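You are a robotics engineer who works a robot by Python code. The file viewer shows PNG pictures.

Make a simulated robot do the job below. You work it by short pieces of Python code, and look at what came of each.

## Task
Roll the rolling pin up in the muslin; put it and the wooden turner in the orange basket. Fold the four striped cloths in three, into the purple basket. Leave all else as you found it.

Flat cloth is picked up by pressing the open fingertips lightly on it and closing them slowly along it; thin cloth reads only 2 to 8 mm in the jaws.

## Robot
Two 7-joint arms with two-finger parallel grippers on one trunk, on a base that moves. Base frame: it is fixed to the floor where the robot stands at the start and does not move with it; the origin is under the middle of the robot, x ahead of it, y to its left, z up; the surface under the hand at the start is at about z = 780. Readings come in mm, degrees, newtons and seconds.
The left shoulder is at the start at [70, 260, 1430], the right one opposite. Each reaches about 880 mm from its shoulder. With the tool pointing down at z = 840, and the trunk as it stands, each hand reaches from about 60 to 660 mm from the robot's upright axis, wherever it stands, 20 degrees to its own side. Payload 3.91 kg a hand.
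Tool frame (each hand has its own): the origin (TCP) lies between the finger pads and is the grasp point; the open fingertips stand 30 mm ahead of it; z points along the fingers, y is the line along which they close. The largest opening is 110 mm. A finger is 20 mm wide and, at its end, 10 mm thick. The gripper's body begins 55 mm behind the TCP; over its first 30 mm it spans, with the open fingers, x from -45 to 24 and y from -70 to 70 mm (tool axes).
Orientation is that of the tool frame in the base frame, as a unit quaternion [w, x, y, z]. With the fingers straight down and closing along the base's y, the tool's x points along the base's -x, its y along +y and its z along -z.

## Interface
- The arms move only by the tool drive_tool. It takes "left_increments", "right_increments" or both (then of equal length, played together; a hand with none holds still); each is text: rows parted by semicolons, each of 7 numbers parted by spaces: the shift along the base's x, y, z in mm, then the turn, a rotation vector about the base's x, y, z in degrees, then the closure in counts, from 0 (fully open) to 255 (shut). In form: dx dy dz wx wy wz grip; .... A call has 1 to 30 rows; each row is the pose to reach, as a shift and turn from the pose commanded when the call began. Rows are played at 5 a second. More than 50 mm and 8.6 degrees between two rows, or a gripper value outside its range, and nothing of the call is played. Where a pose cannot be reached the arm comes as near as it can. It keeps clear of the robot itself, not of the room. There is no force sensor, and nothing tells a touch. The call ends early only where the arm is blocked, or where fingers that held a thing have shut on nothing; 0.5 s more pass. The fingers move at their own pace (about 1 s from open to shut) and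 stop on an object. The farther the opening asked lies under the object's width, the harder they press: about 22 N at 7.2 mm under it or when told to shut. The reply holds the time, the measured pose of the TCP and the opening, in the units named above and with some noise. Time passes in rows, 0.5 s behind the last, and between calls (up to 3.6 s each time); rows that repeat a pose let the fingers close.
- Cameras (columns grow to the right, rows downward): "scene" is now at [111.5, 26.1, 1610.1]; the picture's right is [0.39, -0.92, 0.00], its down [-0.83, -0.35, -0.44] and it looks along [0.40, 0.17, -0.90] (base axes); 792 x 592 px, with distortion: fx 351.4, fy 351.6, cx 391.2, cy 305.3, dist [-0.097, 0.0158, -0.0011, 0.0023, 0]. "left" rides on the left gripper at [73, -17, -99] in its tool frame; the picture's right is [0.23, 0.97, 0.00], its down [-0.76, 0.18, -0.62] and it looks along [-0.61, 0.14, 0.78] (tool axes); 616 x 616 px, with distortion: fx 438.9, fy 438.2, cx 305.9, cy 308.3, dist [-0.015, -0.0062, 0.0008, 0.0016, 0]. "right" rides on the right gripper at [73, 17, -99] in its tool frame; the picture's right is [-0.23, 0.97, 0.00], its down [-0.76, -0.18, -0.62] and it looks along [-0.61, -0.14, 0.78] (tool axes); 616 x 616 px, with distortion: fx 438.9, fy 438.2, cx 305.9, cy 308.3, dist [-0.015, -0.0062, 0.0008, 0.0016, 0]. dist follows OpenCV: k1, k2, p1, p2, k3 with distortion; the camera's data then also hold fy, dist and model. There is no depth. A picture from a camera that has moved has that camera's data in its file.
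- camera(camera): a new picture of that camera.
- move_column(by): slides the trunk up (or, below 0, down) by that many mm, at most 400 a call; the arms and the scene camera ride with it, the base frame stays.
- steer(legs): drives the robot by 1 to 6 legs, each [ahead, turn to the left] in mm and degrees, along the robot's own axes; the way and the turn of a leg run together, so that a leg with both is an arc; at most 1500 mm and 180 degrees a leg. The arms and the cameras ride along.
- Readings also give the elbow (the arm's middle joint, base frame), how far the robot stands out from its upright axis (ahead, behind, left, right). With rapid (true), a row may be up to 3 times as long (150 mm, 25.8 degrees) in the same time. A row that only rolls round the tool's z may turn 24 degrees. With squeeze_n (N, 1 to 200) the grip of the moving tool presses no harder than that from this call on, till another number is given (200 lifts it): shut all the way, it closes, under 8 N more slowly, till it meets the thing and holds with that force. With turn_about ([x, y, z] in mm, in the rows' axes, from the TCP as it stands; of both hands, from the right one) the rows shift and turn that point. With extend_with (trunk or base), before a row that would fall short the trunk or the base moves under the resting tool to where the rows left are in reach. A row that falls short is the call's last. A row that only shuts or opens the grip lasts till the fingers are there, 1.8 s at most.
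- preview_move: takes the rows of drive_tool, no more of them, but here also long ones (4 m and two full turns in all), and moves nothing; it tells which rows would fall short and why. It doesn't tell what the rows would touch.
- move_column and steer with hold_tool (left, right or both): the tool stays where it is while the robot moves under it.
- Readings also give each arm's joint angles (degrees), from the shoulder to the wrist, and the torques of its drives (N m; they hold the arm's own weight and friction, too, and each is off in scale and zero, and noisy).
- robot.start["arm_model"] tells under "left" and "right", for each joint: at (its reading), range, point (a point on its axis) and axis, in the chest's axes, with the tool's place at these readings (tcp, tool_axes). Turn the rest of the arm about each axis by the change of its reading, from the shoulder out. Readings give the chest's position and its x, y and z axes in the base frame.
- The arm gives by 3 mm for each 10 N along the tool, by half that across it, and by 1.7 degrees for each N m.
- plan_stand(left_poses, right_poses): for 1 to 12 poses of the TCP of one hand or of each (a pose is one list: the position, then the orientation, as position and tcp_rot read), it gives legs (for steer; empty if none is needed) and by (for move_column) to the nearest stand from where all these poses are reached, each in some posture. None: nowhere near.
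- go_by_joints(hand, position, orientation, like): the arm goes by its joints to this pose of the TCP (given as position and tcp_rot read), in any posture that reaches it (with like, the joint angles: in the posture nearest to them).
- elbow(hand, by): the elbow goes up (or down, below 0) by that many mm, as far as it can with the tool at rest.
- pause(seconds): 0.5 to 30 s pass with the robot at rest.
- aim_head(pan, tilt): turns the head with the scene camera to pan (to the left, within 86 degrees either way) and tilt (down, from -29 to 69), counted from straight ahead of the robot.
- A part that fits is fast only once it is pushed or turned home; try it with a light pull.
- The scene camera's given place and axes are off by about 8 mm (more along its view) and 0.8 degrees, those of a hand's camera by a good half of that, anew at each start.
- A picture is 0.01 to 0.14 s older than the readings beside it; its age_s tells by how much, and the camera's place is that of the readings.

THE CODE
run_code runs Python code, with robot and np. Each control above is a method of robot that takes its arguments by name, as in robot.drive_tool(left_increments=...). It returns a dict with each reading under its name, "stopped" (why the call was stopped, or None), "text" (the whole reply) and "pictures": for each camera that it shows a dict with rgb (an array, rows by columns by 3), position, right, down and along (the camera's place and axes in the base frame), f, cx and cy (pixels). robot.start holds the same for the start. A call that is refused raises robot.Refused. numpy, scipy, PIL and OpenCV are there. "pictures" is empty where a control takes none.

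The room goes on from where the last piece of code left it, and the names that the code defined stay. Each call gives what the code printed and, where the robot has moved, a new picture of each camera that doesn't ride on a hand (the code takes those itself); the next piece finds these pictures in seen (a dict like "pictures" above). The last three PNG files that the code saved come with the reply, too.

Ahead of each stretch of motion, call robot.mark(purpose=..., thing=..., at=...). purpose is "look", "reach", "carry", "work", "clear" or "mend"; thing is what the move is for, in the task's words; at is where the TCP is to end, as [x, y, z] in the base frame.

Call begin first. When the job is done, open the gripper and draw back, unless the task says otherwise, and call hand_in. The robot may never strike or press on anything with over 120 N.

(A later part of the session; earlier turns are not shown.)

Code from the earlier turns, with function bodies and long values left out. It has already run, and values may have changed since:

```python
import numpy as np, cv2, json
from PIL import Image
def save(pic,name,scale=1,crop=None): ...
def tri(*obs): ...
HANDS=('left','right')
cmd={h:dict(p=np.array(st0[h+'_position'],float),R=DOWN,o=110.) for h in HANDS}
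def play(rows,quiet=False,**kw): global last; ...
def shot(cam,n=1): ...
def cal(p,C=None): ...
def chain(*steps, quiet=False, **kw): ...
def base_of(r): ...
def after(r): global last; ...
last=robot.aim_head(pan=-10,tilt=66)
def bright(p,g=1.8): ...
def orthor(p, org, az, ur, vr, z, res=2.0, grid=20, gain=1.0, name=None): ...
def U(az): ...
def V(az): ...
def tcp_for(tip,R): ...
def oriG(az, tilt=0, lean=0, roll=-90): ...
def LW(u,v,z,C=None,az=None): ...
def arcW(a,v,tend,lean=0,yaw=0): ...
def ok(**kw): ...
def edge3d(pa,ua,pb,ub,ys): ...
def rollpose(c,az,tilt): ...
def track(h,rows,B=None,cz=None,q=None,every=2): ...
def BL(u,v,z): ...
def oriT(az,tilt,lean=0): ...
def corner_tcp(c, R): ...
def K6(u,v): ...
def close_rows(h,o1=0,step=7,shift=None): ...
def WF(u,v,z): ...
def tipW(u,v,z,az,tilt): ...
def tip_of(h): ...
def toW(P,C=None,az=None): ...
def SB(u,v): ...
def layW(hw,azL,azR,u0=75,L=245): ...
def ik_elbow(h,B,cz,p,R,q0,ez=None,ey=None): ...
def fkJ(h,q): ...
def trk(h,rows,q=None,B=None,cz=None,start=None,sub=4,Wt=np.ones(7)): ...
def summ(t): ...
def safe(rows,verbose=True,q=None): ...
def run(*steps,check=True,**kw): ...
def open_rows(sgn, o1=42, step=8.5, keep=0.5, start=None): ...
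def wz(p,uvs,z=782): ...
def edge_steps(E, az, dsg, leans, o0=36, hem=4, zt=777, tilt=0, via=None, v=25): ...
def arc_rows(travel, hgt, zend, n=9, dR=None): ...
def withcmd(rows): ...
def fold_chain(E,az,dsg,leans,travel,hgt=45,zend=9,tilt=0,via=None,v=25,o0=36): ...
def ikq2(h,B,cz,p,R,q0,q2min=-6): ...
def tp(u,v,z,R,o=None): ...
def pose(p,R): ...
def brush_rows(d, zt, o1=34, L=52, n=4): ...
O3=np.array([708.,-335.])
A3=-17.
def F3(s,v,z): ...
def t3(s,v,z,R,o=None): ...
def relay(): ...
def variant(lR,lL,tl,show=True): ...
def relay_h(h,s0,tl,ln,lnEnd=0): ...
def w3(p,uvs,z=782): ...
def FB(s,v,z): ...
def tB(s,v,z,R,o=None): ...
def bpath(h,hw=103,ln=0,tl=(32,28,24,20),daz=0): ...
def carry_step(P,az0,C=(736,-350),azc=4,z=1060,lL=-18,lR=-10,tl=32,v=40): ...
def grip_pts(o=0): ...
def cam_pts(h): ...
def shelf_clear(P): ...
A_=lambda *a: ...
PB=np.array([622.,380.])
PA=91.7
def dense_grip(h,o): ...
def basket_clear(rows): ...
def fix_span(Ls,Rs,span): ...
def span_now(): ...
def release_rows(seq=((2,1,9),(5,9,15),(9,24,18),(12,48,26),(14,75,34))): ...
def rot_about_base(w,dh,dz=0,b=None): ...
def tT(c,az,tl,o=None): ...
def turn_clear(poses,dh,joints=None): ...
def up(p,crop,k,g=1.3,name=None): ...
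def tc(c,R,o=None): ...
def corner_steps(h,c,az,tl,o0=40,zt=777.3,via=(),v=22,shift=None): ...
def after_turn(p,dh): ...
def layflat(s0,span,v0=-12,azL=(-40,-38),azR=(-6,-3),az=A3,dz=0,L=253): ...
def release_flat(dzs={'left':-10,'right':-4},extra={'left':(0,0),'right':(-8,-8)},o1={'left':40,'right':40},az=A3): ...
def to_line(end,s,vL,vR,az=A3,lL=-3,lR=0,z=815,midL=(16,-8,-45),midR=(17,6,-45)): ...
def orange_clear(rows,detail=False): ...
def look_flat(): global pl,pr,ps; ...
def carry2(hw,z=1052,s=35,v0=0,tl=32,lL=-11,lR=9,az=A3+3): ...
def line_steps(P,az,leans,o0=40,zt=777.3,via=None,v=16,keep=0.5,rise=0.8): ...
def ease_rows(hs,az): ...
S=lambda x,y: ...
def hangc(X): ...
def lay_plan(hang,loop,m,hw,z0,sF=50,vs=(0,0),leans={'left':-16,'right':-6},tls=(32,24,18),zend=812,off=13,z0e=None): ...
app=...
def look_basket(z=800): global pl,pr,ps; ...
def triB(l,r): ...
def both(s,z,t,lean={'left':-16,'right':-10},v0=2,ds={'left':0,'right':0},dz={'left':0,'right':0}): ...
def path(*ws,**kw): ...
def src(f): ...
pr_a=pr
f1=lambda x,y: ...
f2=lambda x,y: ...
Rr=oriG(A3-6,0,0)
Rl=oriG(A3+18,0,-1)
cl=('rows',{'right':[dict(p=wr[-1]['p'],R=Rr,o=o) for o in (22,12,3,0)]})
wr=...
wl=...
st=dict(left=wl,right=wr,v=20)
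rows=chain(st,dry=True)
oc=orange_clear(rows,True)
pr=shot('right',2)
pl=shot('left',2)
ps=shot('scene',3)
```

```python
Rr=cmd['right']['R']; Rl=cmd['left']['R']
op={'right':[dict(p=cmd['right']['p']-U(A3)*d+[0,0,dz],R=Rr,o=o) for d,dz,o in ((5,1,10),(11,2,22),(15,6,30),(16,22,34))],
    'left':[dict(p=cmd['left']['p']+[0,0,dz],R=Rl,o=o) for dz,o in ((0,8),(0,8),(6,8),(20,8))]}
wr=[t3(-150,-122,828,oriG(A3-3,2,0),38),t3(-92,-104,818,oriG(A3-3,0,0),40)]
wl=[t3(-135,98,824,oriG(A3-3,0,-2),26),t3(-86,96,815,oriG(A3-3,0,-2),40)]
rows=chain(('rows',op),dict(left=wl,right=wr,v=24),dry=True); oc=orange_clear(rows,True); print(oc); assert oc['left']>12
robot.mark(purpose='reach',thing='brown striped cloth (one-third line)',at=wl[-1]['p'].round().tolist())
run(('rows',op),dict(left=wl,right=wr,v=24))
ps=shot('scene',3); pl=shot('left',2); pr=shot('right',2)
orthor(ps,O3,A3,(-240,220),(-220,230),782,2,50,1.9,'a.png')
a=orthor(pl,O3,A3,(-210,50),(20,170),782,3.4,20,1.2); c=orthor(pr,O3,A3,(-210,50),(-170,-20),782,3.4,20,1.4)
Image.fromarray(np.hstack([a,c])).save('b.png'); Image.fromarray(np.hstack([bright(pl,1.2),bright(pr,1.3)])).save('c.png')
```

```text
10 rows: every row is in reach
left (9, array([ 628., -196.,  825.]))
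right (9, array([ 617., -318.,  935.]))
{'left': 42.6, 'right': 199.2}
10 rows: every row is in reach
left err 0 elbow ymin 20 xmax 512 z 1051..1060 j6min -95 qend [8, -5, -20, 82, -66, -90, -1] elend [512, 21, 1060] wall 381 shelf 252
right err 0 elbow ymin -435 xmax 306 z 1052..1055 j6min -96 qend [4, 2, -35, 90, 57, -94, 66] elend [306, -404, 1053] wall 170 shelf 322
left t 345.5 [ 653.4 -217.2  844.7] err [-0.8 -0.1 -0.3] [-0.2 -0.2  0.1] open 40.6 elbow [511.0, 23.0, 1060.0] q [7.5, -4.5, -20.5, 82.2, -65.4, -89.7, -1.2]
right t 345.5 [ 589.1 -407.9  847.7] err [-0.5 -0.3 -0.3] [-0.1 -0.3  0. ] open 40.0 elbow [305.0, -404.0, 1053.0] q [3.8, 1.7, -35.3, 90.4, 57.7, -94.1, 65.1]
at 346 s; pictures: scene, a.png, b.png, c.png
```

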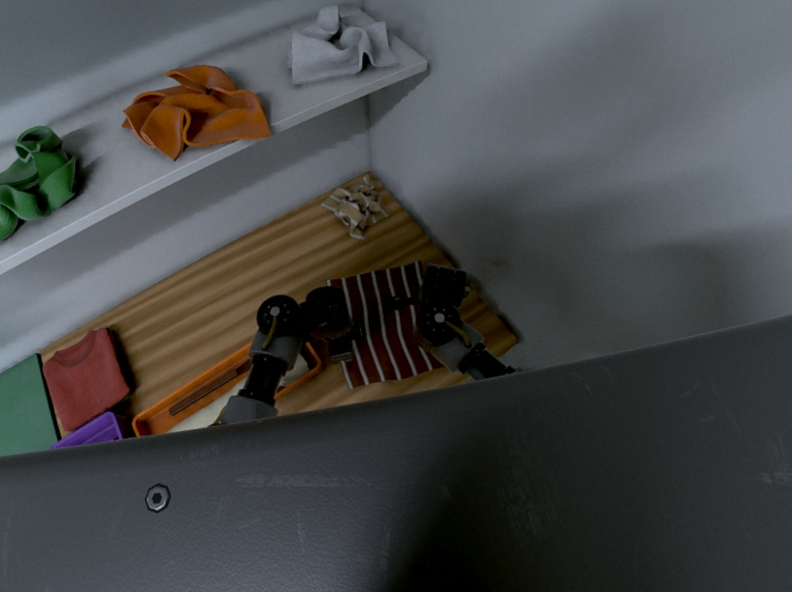

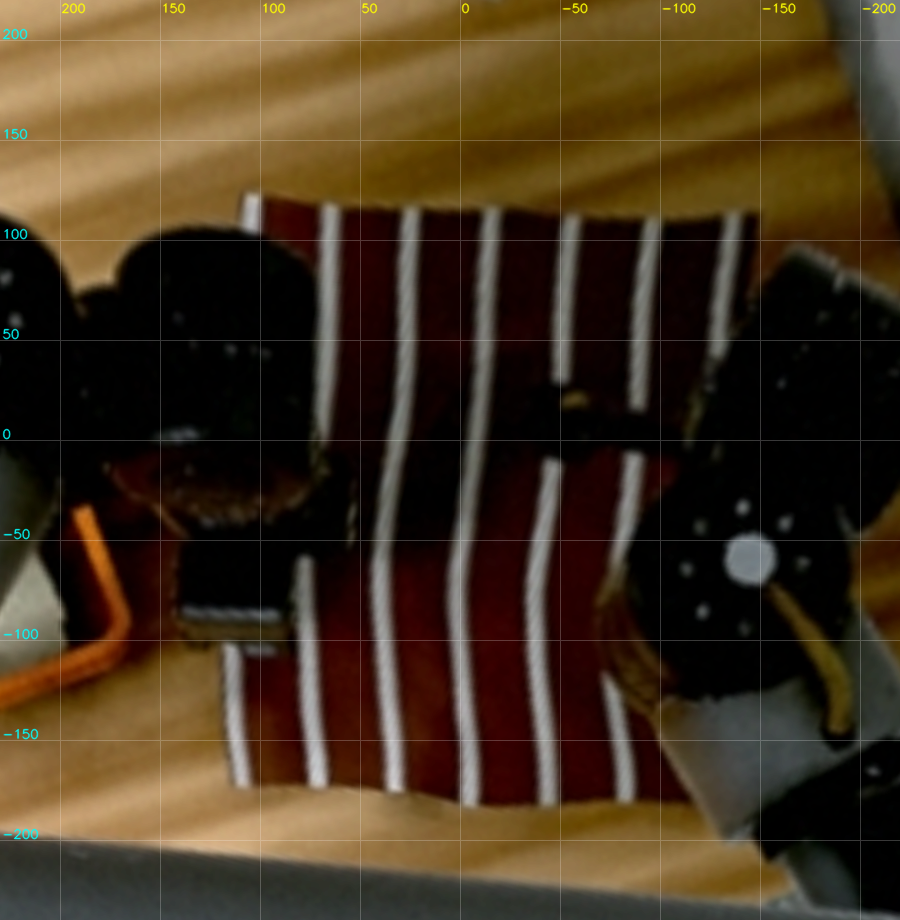

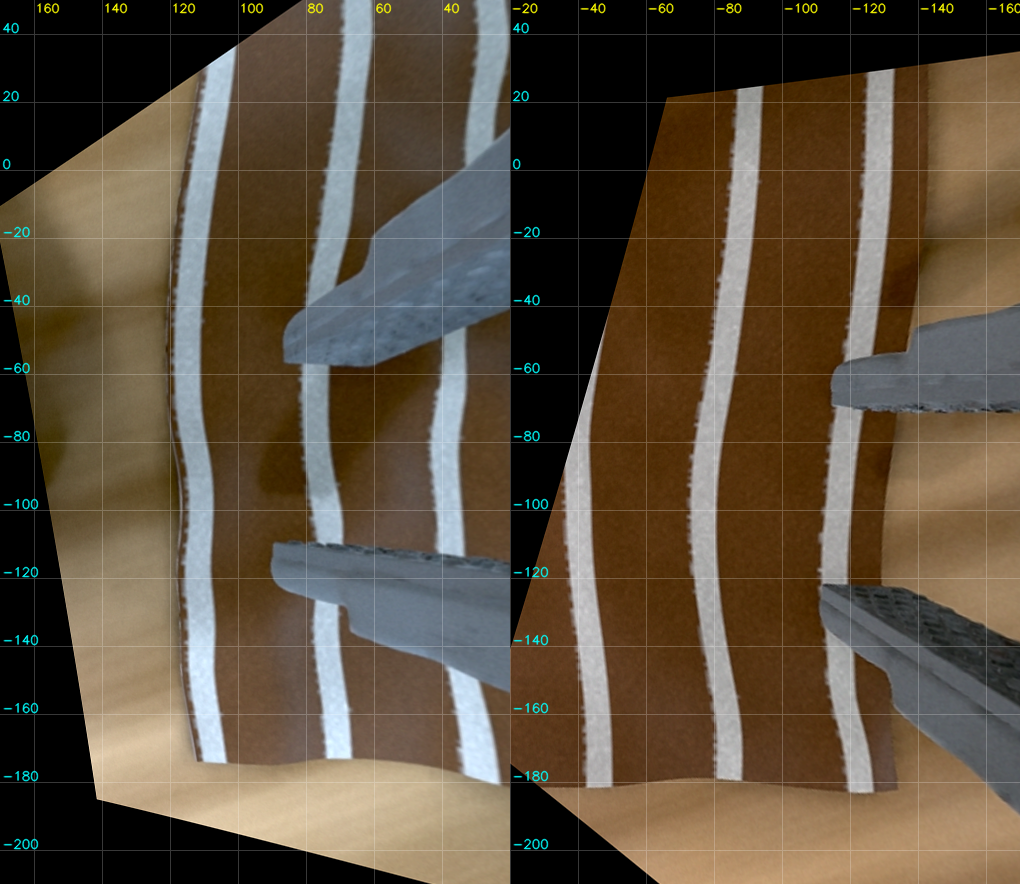

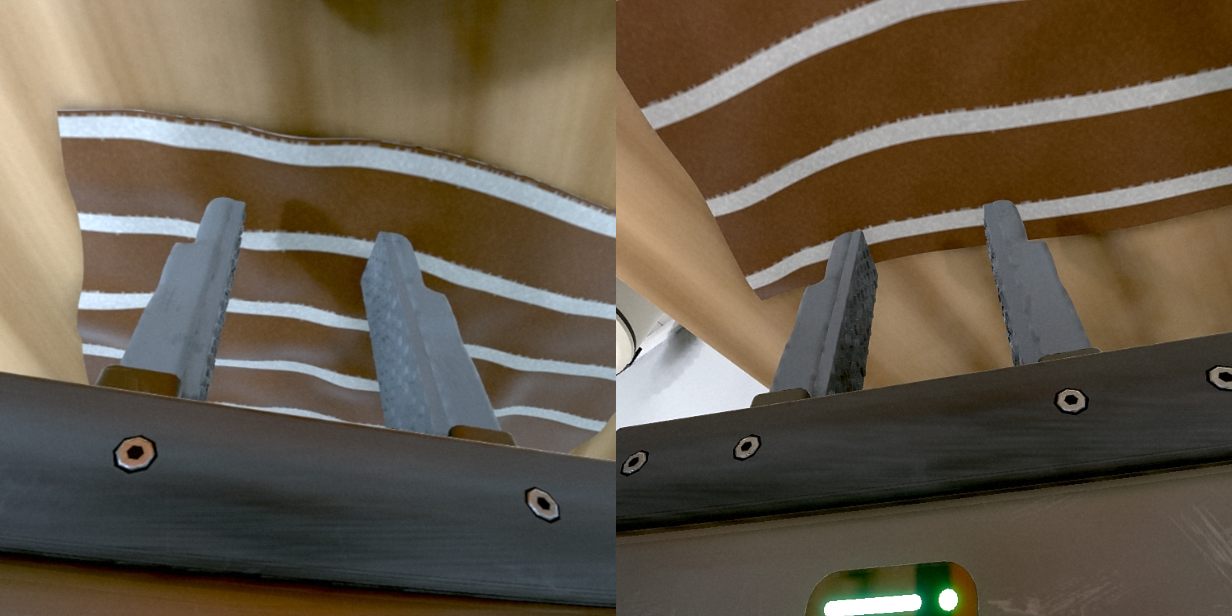

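```python
P3={'left':F3(-83.5,95,0),'right':F3(-92,-107,0)}; azp=A3-2.4
sl=line_steps(P3,azp,{'left':-2,'right':0},o0=40)
robot.mark(purpose='work',thing='brown striped cloth (pinch the one-third line)',at=sl[0]['left'][-1]['p'].round().tolist())
run(*sl)
play(ease_rows(HANDS,azp))
pr=shot('right',2); pl=shot('left',2)
Image.fromarray(np.hstack([bright(pl,1.1),bright(pr,1.4)])).save('c.png'); print(span_now())
```

```text
12 rows: every row is in reach
left err 0 elbow ymin 25 xmax 562 z 1060..1069 j6min -88 qend [15, 1, -33, 72, -54, -77, -1] elend [562, 34, 1069] wall 373 shelf 253
right err 0 elbow ymin -397 xmax 328 z 1053..1058 j6min -93 qend [4, -7, -21, 79, 49, -83, 59] elend [328, -357, 1058] wall 177 shelf 326
left t 348.0 [ 672.  -225.3  811.7] err [-1.7 -0.4  3.3] [-0.1  0.   0. ] open 6.1 elbow [561.0, 33.0, 1069.0] q [14.5, 0.6, -32.8, 72.1, -55.0, -77.8, -0.7]
right t 348.0 [ 604.5 -415.9  811.1] err [-1.7  0.7  3. ] [-0.3  0.2  0. ] open 7.5 elbow [328.0, -360.0, 1058.0] q [4.0, -6.7, -21.8, 79.5, 50.3, -83.6, 59.2]
left t 349.3 [ 681.2 -228.3  814.5] err [-0.1 -0.7  0.5] [0.1 0.1 0. ] open 2.3 elbow [565.0, 28.0, 1071.0] q [15.3, 0.1, -31.6, 71.3, -55.7, -78.1, -1.0]
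right t 349.3 [ 613.1 -419.5  814.3] err [-0.6 -0.3  0.3] [ 0.2 -0.   0. ] open 2.6 elbow [334.0, -360.9, 1059.0] q [4.9, -6.9, -21.0, 79.2, 49.9, -84.1, 58.9]
202.3532555931496
at 349 s; pictures: scene, c.png
```

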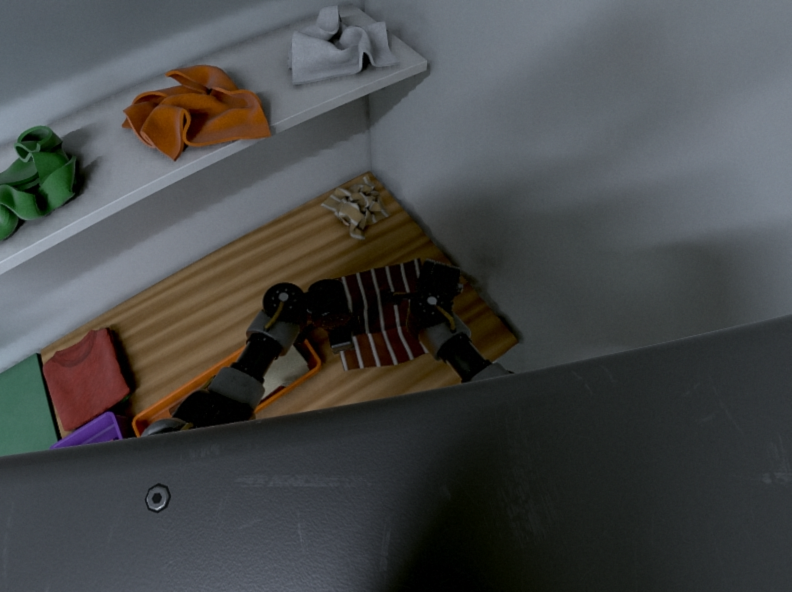

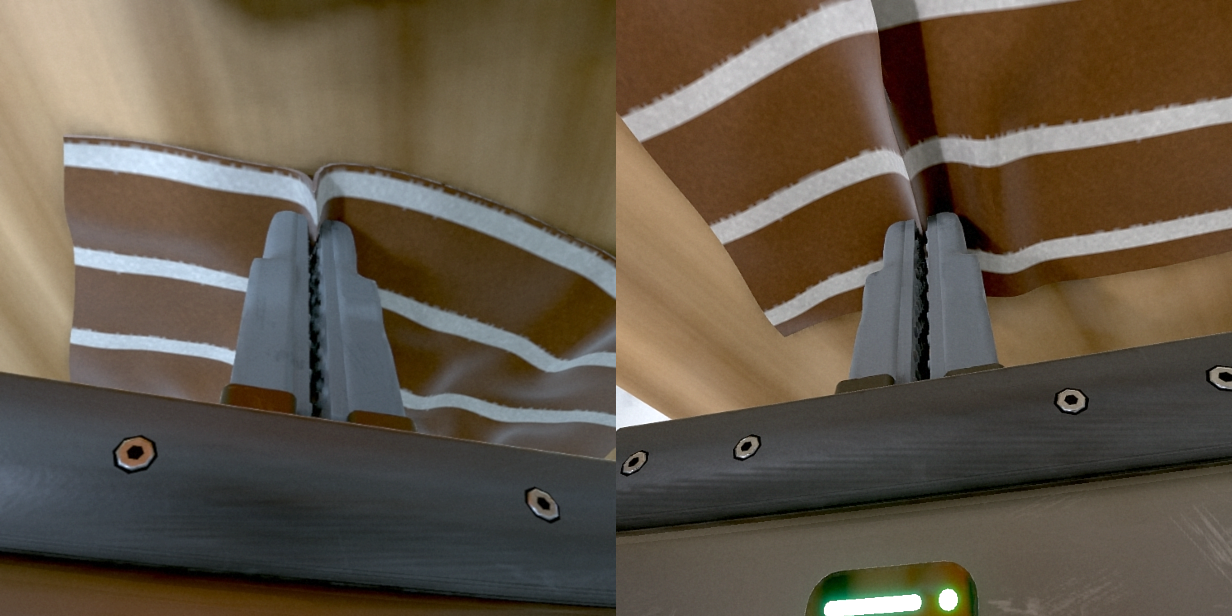

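```python
ps=shot('scene',4)
print('tips',{h:toW((cmd[h]['p']+cmd[h]['R'].apply([0,0,30]))[None],O3,A3).round(1).tolist() for h in HANDS})
print('L near edge',w3(pl,[(64,137),(64,190),(74,260)]),'R near edge',w3(pr,[(785-616,336),(725-616,245),(690-616,205)]))
orthor(ps,O3,A3,(-240,220),(-220,230),782,2,50,1.9,'a.png')
cs=carry2(hw=102)
rows=chain(cs,dry=True); print(safe(rows),orange_clear(rows), turn_clear({h:rows[h][-1] for h in HANDS},86))
```

```text
tips {'left': [[-57.0, 93.9, 784.0]], 'right': [[-65.5, -108.1, 784.0]]}
L near edge [[-129.0, 114.0], [-132.0, 97.0], [-132.0, 71.0]] R near edge [[-134.0, -138.0], [-135.0, -93.0], [-138.0, -76.0]]
9 rows: every row is in reach
left err 0 elbow ymin -51 xmax 559 z 1060..1078 j6min -103 qend [7, -18, -3, 120, -66, -103, -22] elend [480, -51, 1078] wall 365 shelf 192
right err 0 elbow ymin -471 xmax 363 z 1054..1074 j6min -101 qend [16, 8, -35, 120, 55, -101, 64] elend [363, -471, 1074] wall 130 shelf 268
True {'left': 59.0, 'right': 198.0} 53
at 349 s; pictures: scene, a.png
```

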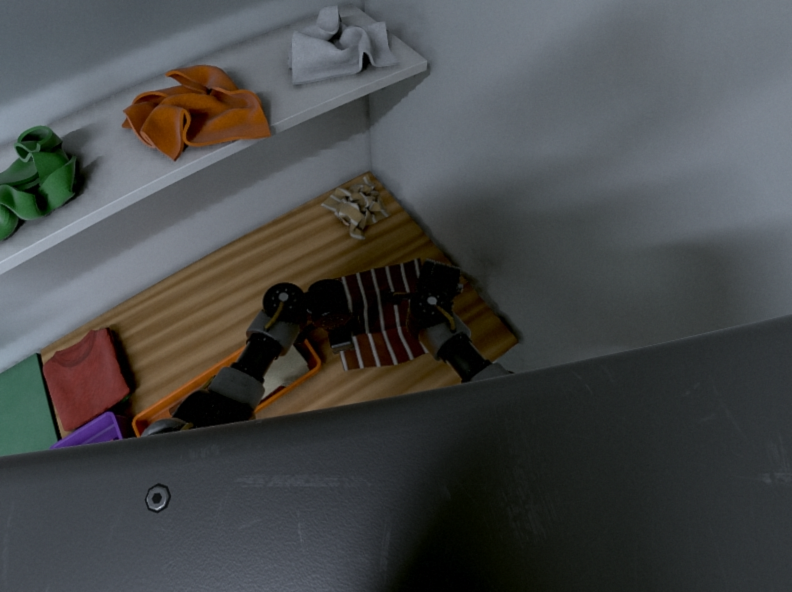

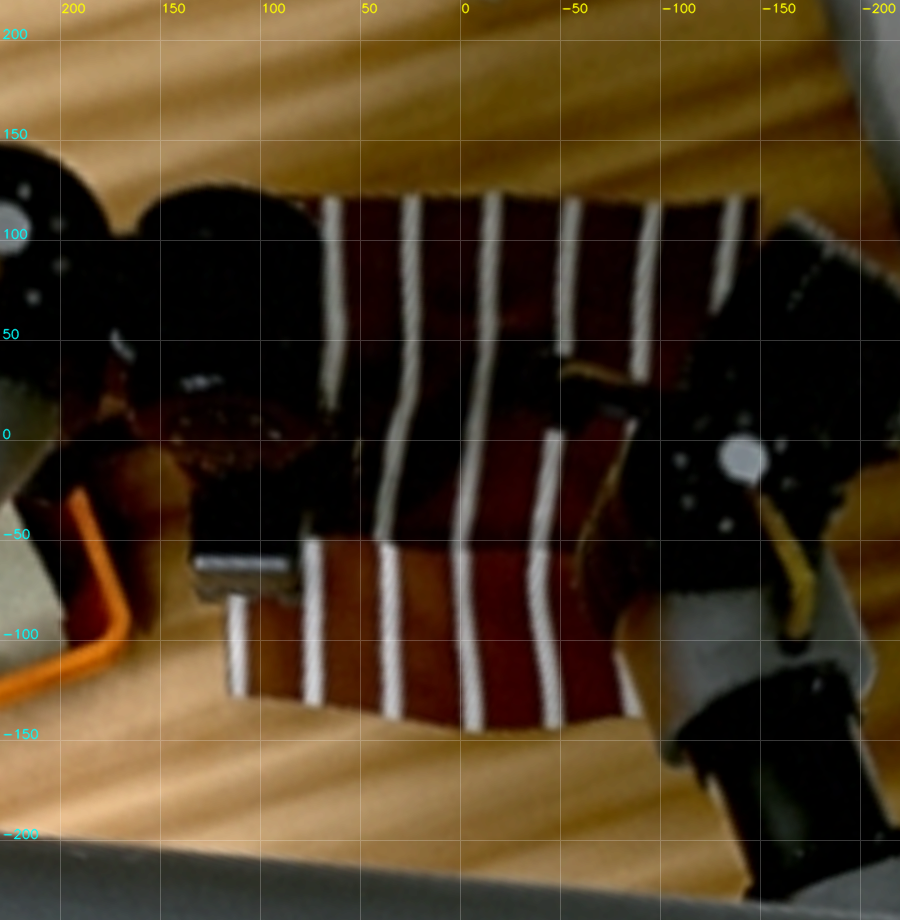

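```python
robot.mark(purpose='carry',thing='brown striped cloth (to the purple basket)',at=[622,380,1000])
run(cs)
assert min(last['left_opening'],last['right_opening'])>1
ps0=shot('scene',2); pl0=shot('left'); pr0=shot('right')
Image.fromarray(np.hstack([bright(pl0,1.1),bright(pr0,1.4)])).save('c.png'); save(bright(ps0,1.8),'a.png',3,(280,180,560,400))
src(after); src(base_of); print(base_of(last))
```

```text
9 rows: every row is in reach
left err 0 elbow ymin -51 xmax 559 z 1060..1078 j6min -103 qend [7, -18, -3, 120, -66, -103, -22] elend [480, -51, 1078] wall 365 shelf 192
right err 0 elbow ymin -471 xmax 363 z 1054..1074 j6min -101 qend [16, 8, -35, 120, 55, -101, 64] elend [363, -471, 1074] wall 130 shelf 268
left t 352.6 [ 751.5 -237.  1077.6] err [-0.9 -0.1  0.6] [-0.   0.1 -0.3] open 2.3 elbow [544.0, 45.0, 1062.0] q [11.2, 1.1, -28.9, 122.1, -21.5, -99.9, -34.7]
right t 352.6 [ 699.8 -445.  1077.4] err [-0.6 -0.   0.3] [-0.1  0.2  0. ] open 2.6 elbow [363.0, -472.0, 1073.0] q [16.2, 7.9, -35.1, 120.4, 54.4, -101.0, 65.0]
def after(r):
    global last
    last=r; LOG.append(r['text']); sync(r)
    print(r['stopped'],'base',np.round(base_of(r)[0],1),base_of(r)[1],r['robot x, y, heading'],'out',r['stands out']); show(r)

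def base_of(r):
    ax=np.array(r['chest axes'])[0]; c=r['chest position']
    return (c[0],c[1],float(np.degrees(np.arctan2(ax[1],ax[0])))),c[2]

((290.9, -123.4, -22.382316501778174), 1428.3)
at 353 s; pictures: scene, c.png, a.png
```

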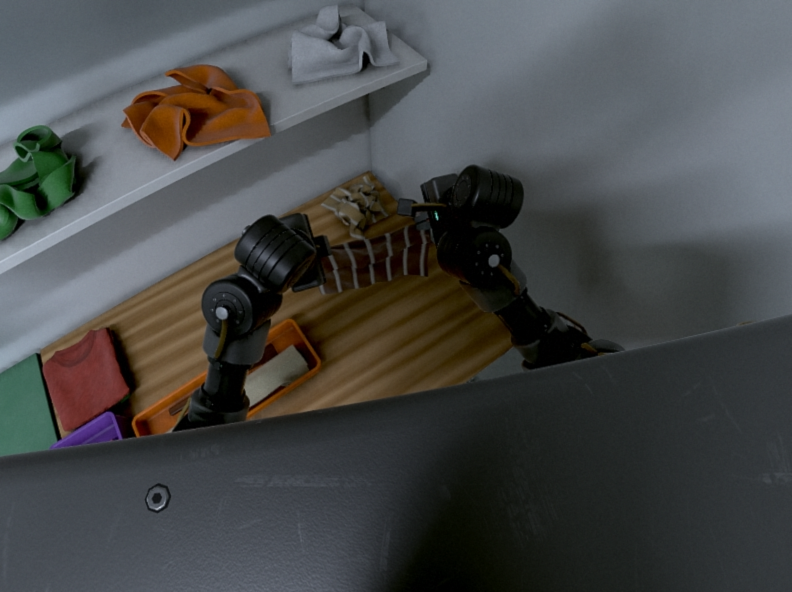

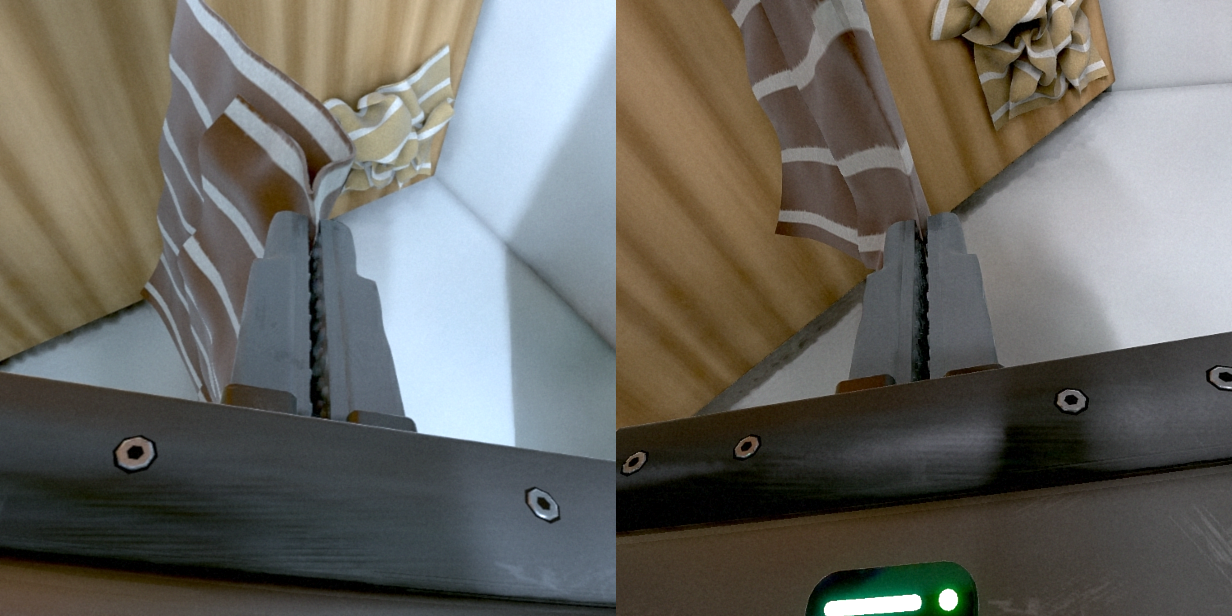

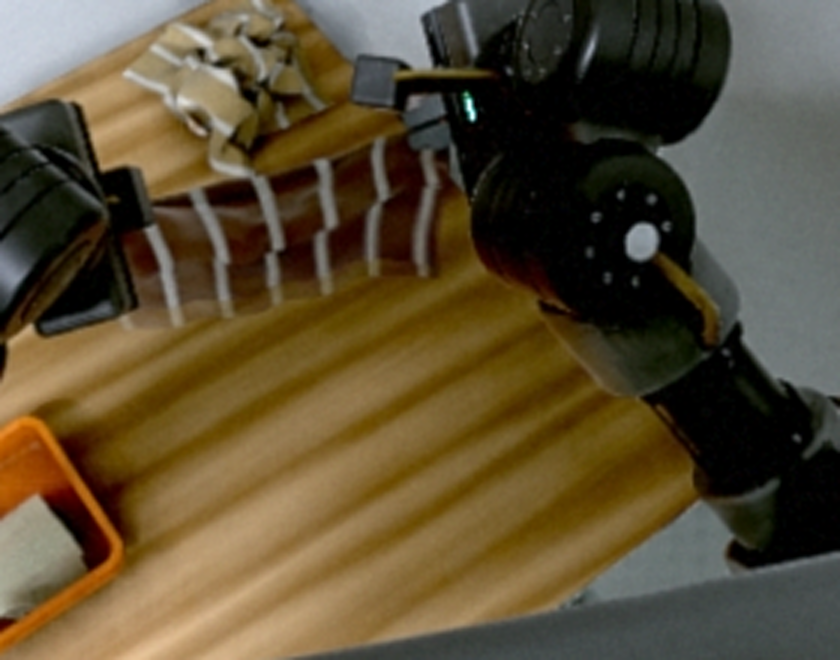

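```python
BE=(shot('scene',5),shot('left',3),shot('right',3))
X,e=tri((cal(pl0),(142,291)),(cal(pr0),(161,234))); print('bottom right',X,e,1052-X[2])
X,e=tri((cal(ps0),(280+438/3,180+275/3)),(cal(pr0),(161,234))); print('bottom right (scene)',X,e,1052-X[2])
save(bright(pl0,1.2),'a.png',2.6,(120,0,380,420)); save(bright(pr0,1.5),'b.png',3,(80,0,340,320))
tc_=turn_clear({h:cmd[h] for h in HANDS},87); print(tc_); assert tc_>25
robot.mark(purpose='carry',thing='brown striped cloth (to the purple basket)',at=[622,380,1060])
after(robot.steer(legs=[[0,86]]))
ps=shot('scene',4); orthor(ps,PB,PA,(-130,130),(-200,200),800,2.6,20,1.8,'c.png')
```

```text
bottom right [ 694.3 -470.4  856. ] [6.1, 6.1] 196.0
bottom right (scene) [ 685.8 -457.6  897.6] [0.1, 0.1] 154.39999999999998
52
None base [ 290.9 -123.3   64.3] 1428.3 [293.2, -121.0, 64.2] out [530.0, 280.0, 330.0, 370.0]
left t 359.0 [ 431.4  329.9 1077.4] err [0. 0. 0.] [0. 0. 0.] open 2.3 elbow [137.0, 141.0, 1063.0] q [11.5, 1.3, -29.4, 121.9, -21.6, -100.2, -33.7]
right t 359.0 [ 635.6  266.4 1077.3] err [0. 0. 0.] [0. 0. 0.] open 2.5 elbow [643.0, -72.0, 1073.0] q [16.2, 7.9, -35.0, 120.4, 54.4, -100.9, 65.1]
at 359 s; pictures: scene, a.png, b.png, c.png
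```

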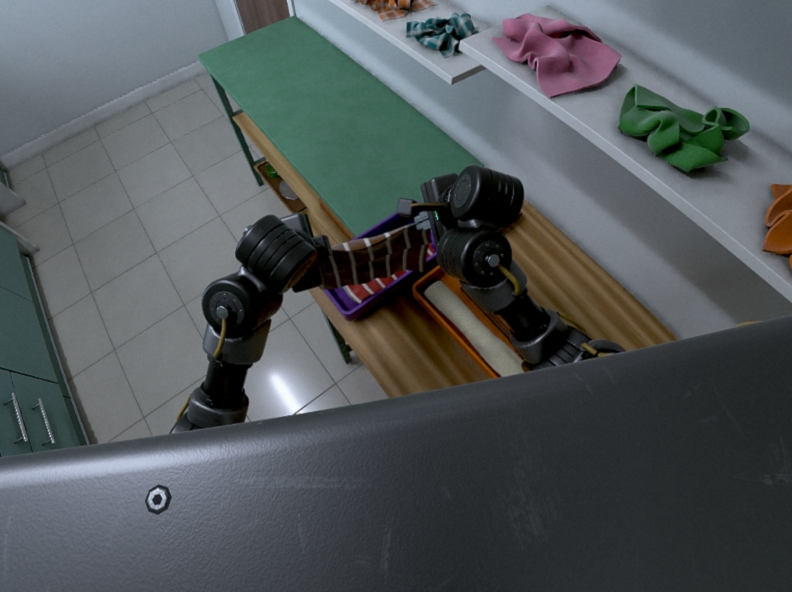

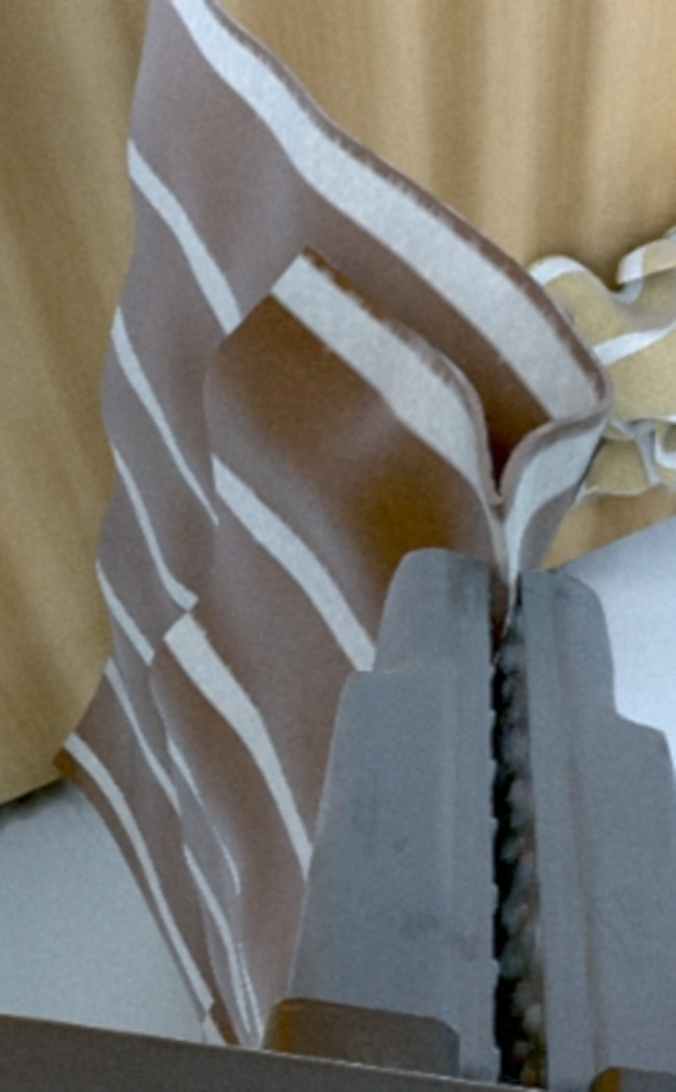

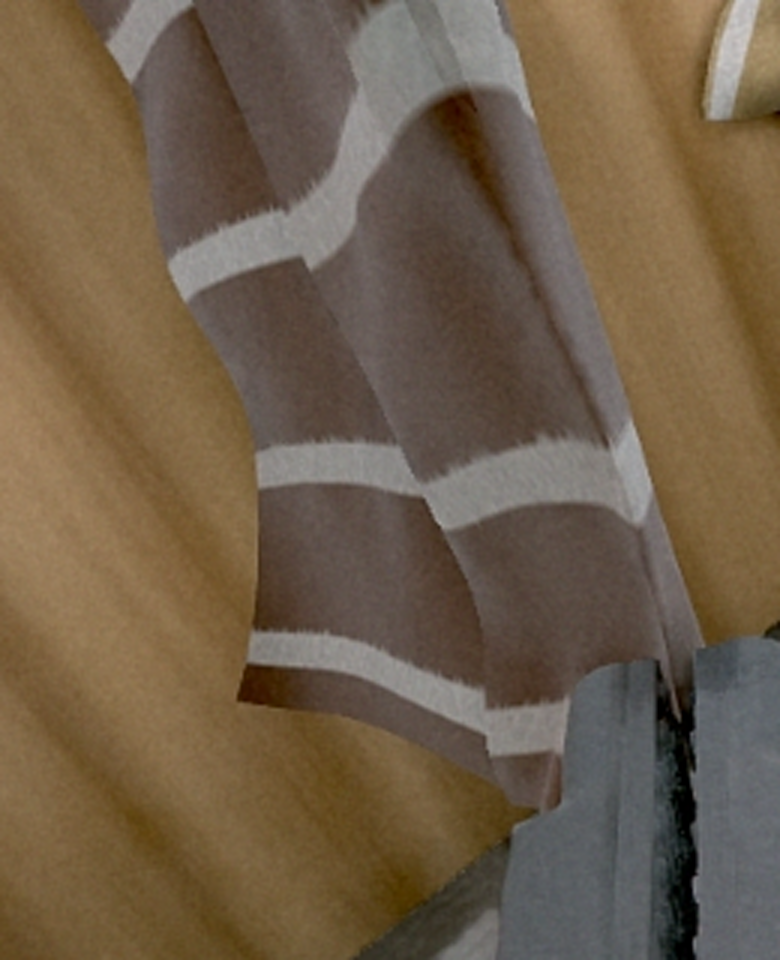

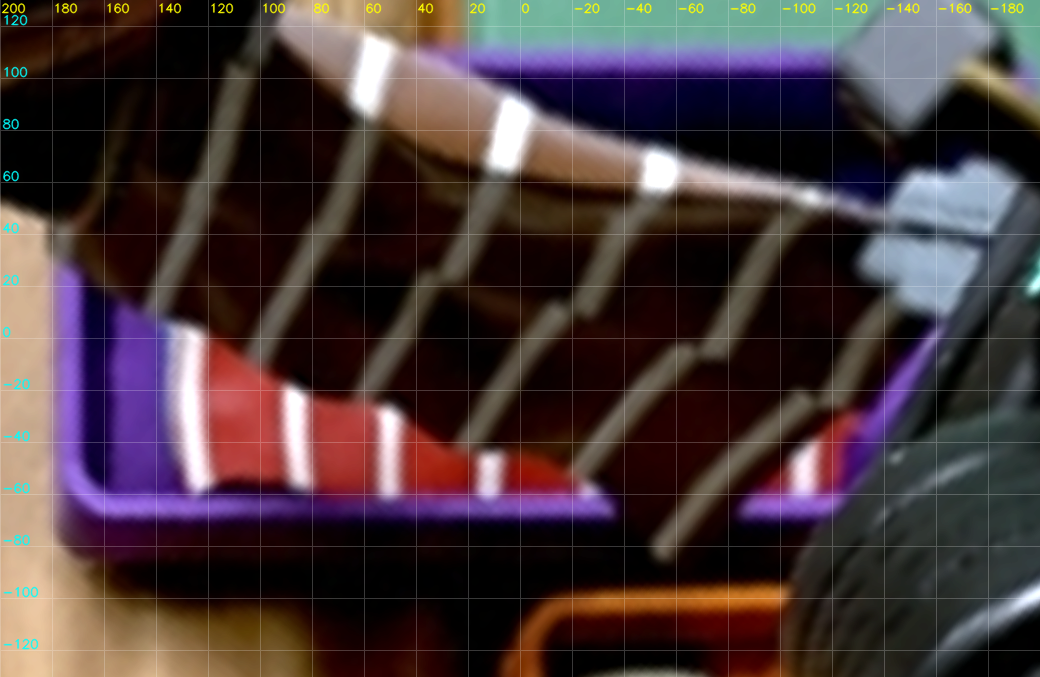

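```python
pl=shot('left',2); pr=shot('right',2); ps=shot('scene',3)
save(bright(pl,1.2),'a.png',2.4,(100,0,380,420)); save(bright(pr,1.5),'b.png',3,(80,0,340,320))
print({h:toW((cmd[h]['p']+cmd[h]['R'].apply([0,0,30]))[None],PB,PA).round(1).tolist() for h in HANDS}, span_now())
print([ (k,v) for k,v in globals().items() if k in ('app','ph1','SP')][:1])
```

```text
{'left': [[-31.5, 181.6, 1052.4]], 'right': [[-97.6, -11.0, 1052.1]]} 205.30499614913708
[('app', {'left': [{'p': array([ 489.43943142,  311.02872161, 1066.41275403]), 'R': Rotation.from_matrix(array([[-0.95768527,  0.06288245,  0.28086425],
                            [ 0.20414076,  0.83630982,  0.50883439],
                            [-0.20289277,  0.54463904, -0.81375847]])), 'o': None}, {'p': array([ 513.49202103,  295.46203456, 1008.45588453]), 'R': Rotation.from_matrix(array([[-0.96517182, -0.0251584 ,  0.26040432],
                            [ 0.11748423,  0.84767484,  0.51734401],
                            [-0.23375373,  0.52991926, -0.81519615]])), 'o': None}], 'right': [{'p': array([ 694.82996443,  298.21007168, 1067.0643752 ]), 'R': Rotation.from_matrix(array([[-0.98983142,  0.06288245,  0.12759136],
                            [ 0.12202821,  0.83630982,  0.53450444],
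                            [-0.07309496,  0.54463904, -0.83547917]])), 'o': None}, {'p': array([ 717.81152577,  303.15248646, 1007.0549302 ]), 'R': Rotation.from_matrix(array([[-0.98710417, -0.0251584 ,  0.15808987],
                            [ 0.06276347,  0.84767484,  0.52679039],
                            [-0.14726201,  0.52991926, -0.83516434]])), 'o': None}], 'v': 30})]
at 359 s; pictures: a.png, b.png
```

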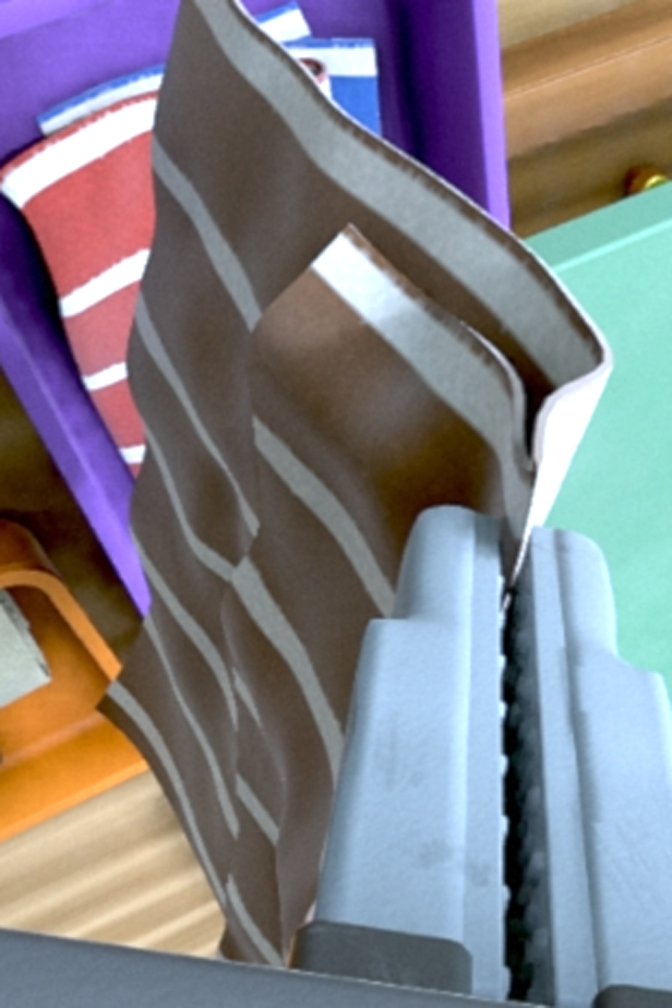

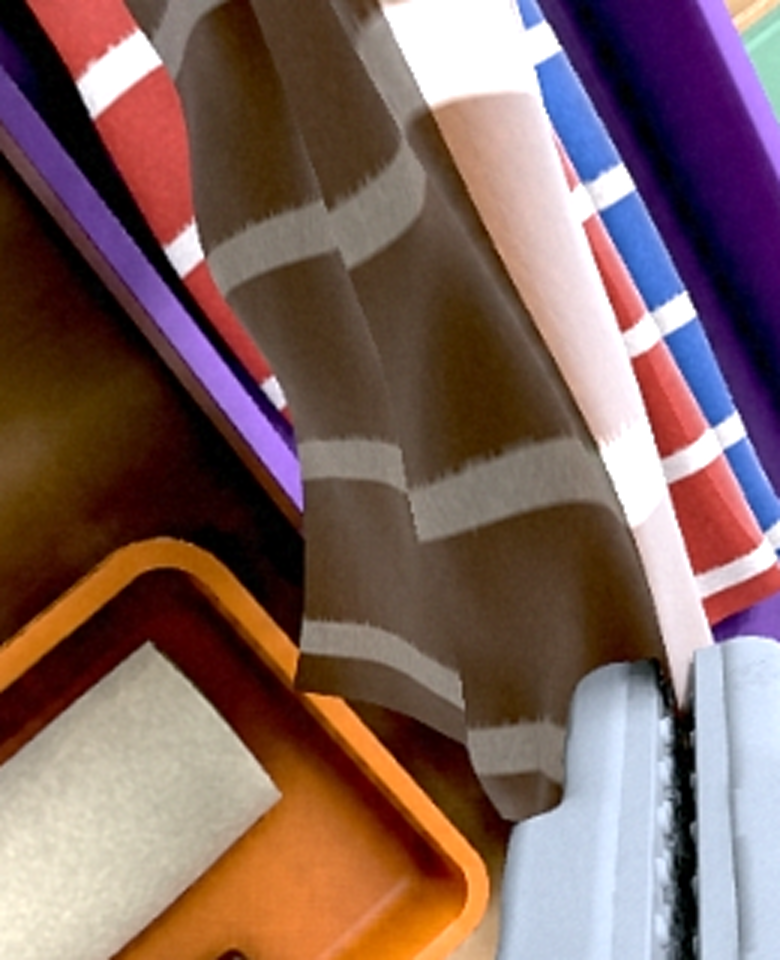

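```python
fl=lambda x,y:(x/2.4+100-0.3,y/2.4-0.3); fr=lambda x,y:(x/3+80-0.33,y/3-0.33)
for nm,a,b in (('bottom R corner',(96,708),(297,691)),('bottom 7th',(114,686),(302,638)),('bottom 6th',(143,622),(302,458)),('flap 7th',(229,884),(470,750)),('flap 6th',(238,785),(414,515)),('flap 5th',(233,678),(338,238))):
    X,e=tri((cal(pl),fl(*a)),(cal(pr),fr(*b))); print(nm,toW(X[None],PB,PA).round(1),e,round(1052-X[2]))
print('tips',{h:toW((cmd[h]['p']+cmd[h]['R'].apply([0,0,30]))[None],PB,PA).round(1).tolist() for h in HANDS})
for k in ('a','b_','ph1'):
    x=globals()[k]
    if isinstance(x,dict):
        for h in HANDS: print(k,h,[toW((w['p']+w['R'].apply([0,0,30]))[None],PB,PA).round(0)[0].tolist() for w in x[h]])
for h in HANDS: print('app',h,[toW((w['p']+w['R'].apply([0,0,30]))[None],PB,PA).round(0)[0].tolist() for w in app[h]])
```

```text
bottom R corner [[-117.1  -37.9  857.8]] [0.2, 0.2] 194
bottom 7th [[-107.3  -28.6  859.4]] [0.5, 0.5] 193
bottom 6th [[-84.1   5.2 868.3]] [1.2, 1.2] 184
flap 7th [[-102.2  -40.7  950.1]] [3.3, 3.3] 102
flap 6th [[-82.8  -2.7 940. ]] [2.7, 2.7] 112
flap 5th [[-66.8  40.5 934.9]] [0.3, 0.3] 117
tips {'left': [[-31.5, 181.6, 1052.4]], 'right': [[-97.6, -11.0, 1052.1]]}
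b_ left [[-52.0, 103.0, 966.0], [-26.0, 103.0, 949.0], [44.0, 103.0, 880.0], [24.0, 103.0, 872.0], [-3.0, 103.0, 846.0], [-32.0, 103.0, 812.0]]
b_ right [[-50.0, -99.0, 964.0], [-24.0, -99.0, 947.0], [44.0, -99.0, 880.0], [24.0, -99.0, 872.0], [-3.0, -99.0, 846.0], [-32.0, -99.0, 812.0]]
ph1 left [[-52.0, 103.0, 966.0], [-26.0, 103.0, 949.0], [44.0, 103.0, 880.0]]
ph1 right [[-50.0, -99.0, 964.0], [-24.0, -99.0, 947.0], [44.0, -99.0, 880.0]]
app left [[-50.0, 126.0, 1042.0], [-66.0, 103.0, 984.0]]
app right [[-68.0, -75.0, 1042.0], [-64.0, -99.0, 982.0]]
at 359 s; pictures: none, as the robot has not moved
```

```python
for nm,a_,b in (('flap 6th',(229,884),(414,515)),('flap 5th',(238,785),(338,238)),('bottom 5th',(133,538),(213,272)),('bottom 4th',(134,408),(162,50))):
    X,e=tri((cal(pl),fl(*a_)),(cal(pr),fr(*b))); print(nm,toW(X[None],PB,PA).round(1),e,round(1052-X[2]))
# height of the stack below
for nm,a_,b in (('red near edge s3',(88,384),None),):
    pass
save(bright(ps,2.0),'a.png',6,(310,205,450,325))
```

```text
flap 6th [[-94.1   7.9 978.1]] [0.2, 0.2] 74
flap 5th [[-78.   43.5 971.6]] [0.2, 0.2] 80
bottom 5th [[-74.7  44.3 869.9]] [0.0, 0.0] 182
bottom 4th [[-55.7  80.9 860.2]] [1.3, 1.3] 192
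at 359 s; pictures: a.png
```

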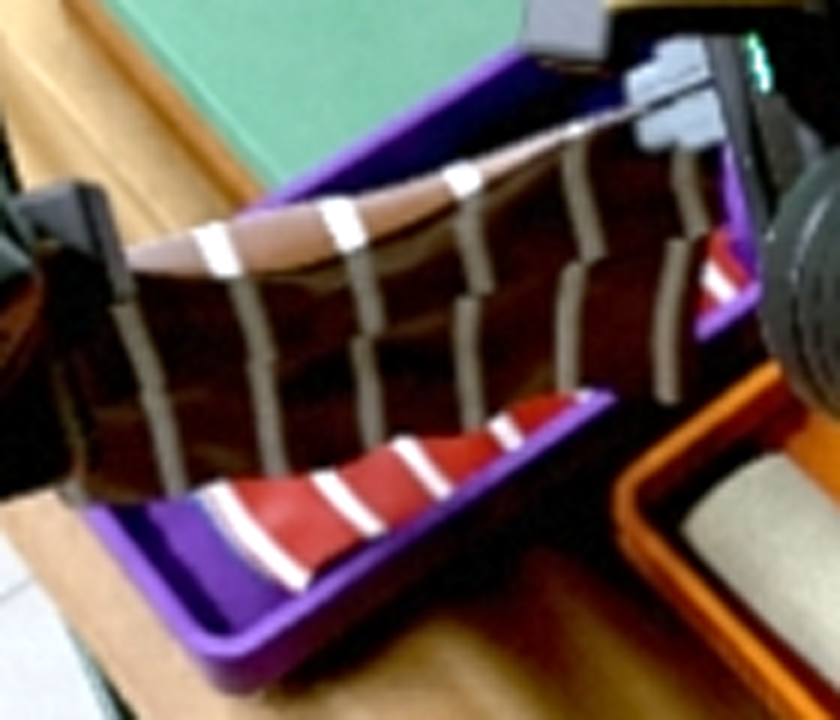

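```python
SP=span_now()-0.5
w0={'left':tB(-48,125,1046,oriG(PA-6,33,-14)),'right':tB(-66,-74,1046,oriG(PA-6,33,-5))}
ws=[w0,both(-62,1008,32),both(-52,987,32),both(-26,968,30),both(20,931,27),both(62,896,26)]
fix_span([w['left'] for w in ws],[w['right'] for w in ws],SP)
stA=path(*ws[:2],v=30); stB=path(*ws[2:],v=18)
rows=chain(stA,stB,dry=True); print(safe(rows),basket_clear(rows),orange_clear(rows))
ws2=[both(48,887,24),both(29,872,22),both(-3,847,19),both(-31,823,16)]
fix_span([w['left'] for w in ws2],[w['right'] for w in ws2],SP)
rows=chain(stA,stB,path(*ws2,v=18),dry=True); print(safe(rows),basket_clear(rows),orange_clear(rows))
```

```text
16 rows: every row is in reach
left err 0 elbow ymin 157 xmax 169 z 1067..1124 j6min -102 qend [34, 7, -53, 74, -23, -67, 9] elend [165, 265, 1124] wall 765 shelf 403
right err 0 elbow ymin -64 xmax 642 z 1074..1144 j6min -100 qend [34, -17, 6, 54, 27, -56, 38] elend [556, 78, 1144] wall 529 shelf 176
True {'left': np.float64(57.9), 'right': np.float64(59.1)} {'left': 151.4, 'right': 121.2}
24 rows: every row is in reach
left err 0 elbow ymin 157 xmax 169 z 1067..1124 j6min -102 qend [26, 3, -54, 70, -22, -63, 11] elend [169, 217, 1096] wall 765 shelf 403
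right err 0 elbow ymin -64 xmax 642 z 1074..1144 j6min -100 qend [25, -14, 3, 58, 32, -59, 34] elend [554, 31, 1108] wall 529 shelf 176
True {'left': np.float64(26.3), 'right': np.float64(26.5)} {'left': 92.3, 'right': 32.2}
at 359 s; pictures: scene
```

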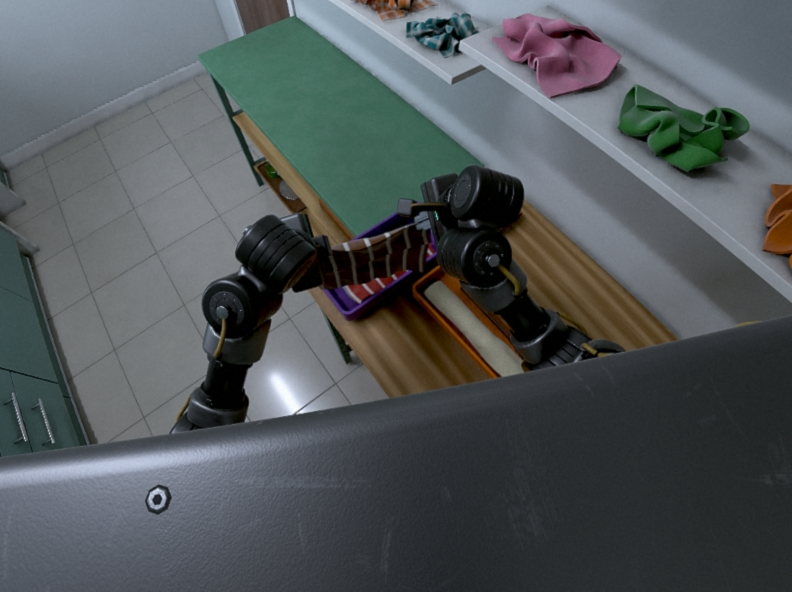

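```python
w0={'left':tB(-44,125,1048,oriG(PA-6,33,-14)),'right':tB(-60,-74,1048,oriG(PA-6,33,-5))}
ws=[w0,both(-54,1010,32),both(-50,987,32),both(-25,968,30),both(20,931,27),both(62,896,26)]
fix_span([w['left'] for w in ws],[w['right'] for w in ws],SP)
robot.mark(purpose='work',thing='brown striped cloth (lay the bottom third in the purple basket)',at=ws[-1]['left']['p'].round().tolist())
run(path(*ws[:2],v=26),path(*ws[2:],v=18))
look_basket(805)
```

```text
17 rows: left hand would fall short: row 3 (row 3: the arm would meet the robot's body; short by 9.0 mm and 2.0 degrees; another posture of the arm reaches the last pose; with extend_with the robot looks for a place from which the rows are in reach)
Traceback (most recent call last):
  File "code206", line 5, in <module>
    run(path(*ws[:2],v=26),path(*ws[2:],v=18))
    ~~~^^^^^^^^^^^^^^^^^^^^^^^^^^^^^^^^^^^^^^^
  File "code83", line 12, in run
    rows=chain(*steps,dry=True); assert pv(rows,False),'preview refuses'
                                        ~~^^^^^^^^^^^^
AssertionError: preview refuses
at 359 s; pictures: scene
```

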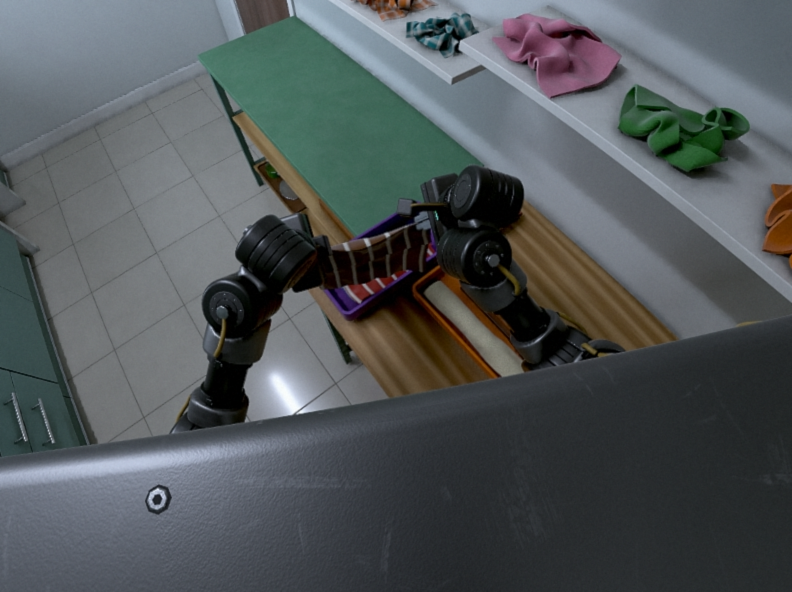

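```python
def mk(zl,sl_,sr,ln,tl,v):
    w0={'left':tB(sl_,125,zl,oriG(PA-6,tl,ln)),'right':tB(sr,-74,zl,oriG(PA-6,33,-5))}
    ws=[w0,both(-55,1010,32),both(-50,987,32),both(-25,968,30),both(20,931,27),both(62,896,26)]
    fix_span([w['left'] for w in ws],[w['right'] for w in ws],SP)
    return path(*ws[:2],v=v),path(*ws[2:],v=18)
for args in ((1044,-46,-62,-14,33,30),(1042,-46,-62,-13,34,26),(1042,-48,-62,-14,33,30),(1044,-46,-62,-12,34,26)):
    print(args); rows=chain(*mk(*args),dry=True)
```

```text
(1044, -46, -62, -14, 33, 30)
16 rows: every row is in reach
(1042, -46, -62, -13, 34, 26)
17 rows: left hand would fall short: row 2, 3, 4 (row 2: the arm would meet the robot's body; short by 6.0 mm and 1.0 degrees; another posture of the arm reaches the last pose; with extend_with the robot looks for a place from which the rows are in reach)
(1042, -48, -62, -14, 33, 30)
16 rows: every row is in reach
(1044, -46, -62, -12, 34, 26)
17 rows: left hand would fall short: row 2, 3, 4 (row 2: the arm would meet the robot's body; short by 10.0 mm and 2.0 degrees; another posture of the arm reaches the last pose; with extend_with the robot looks for a place from which the rows are in reach)
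at 359 s; pictures: scene
```

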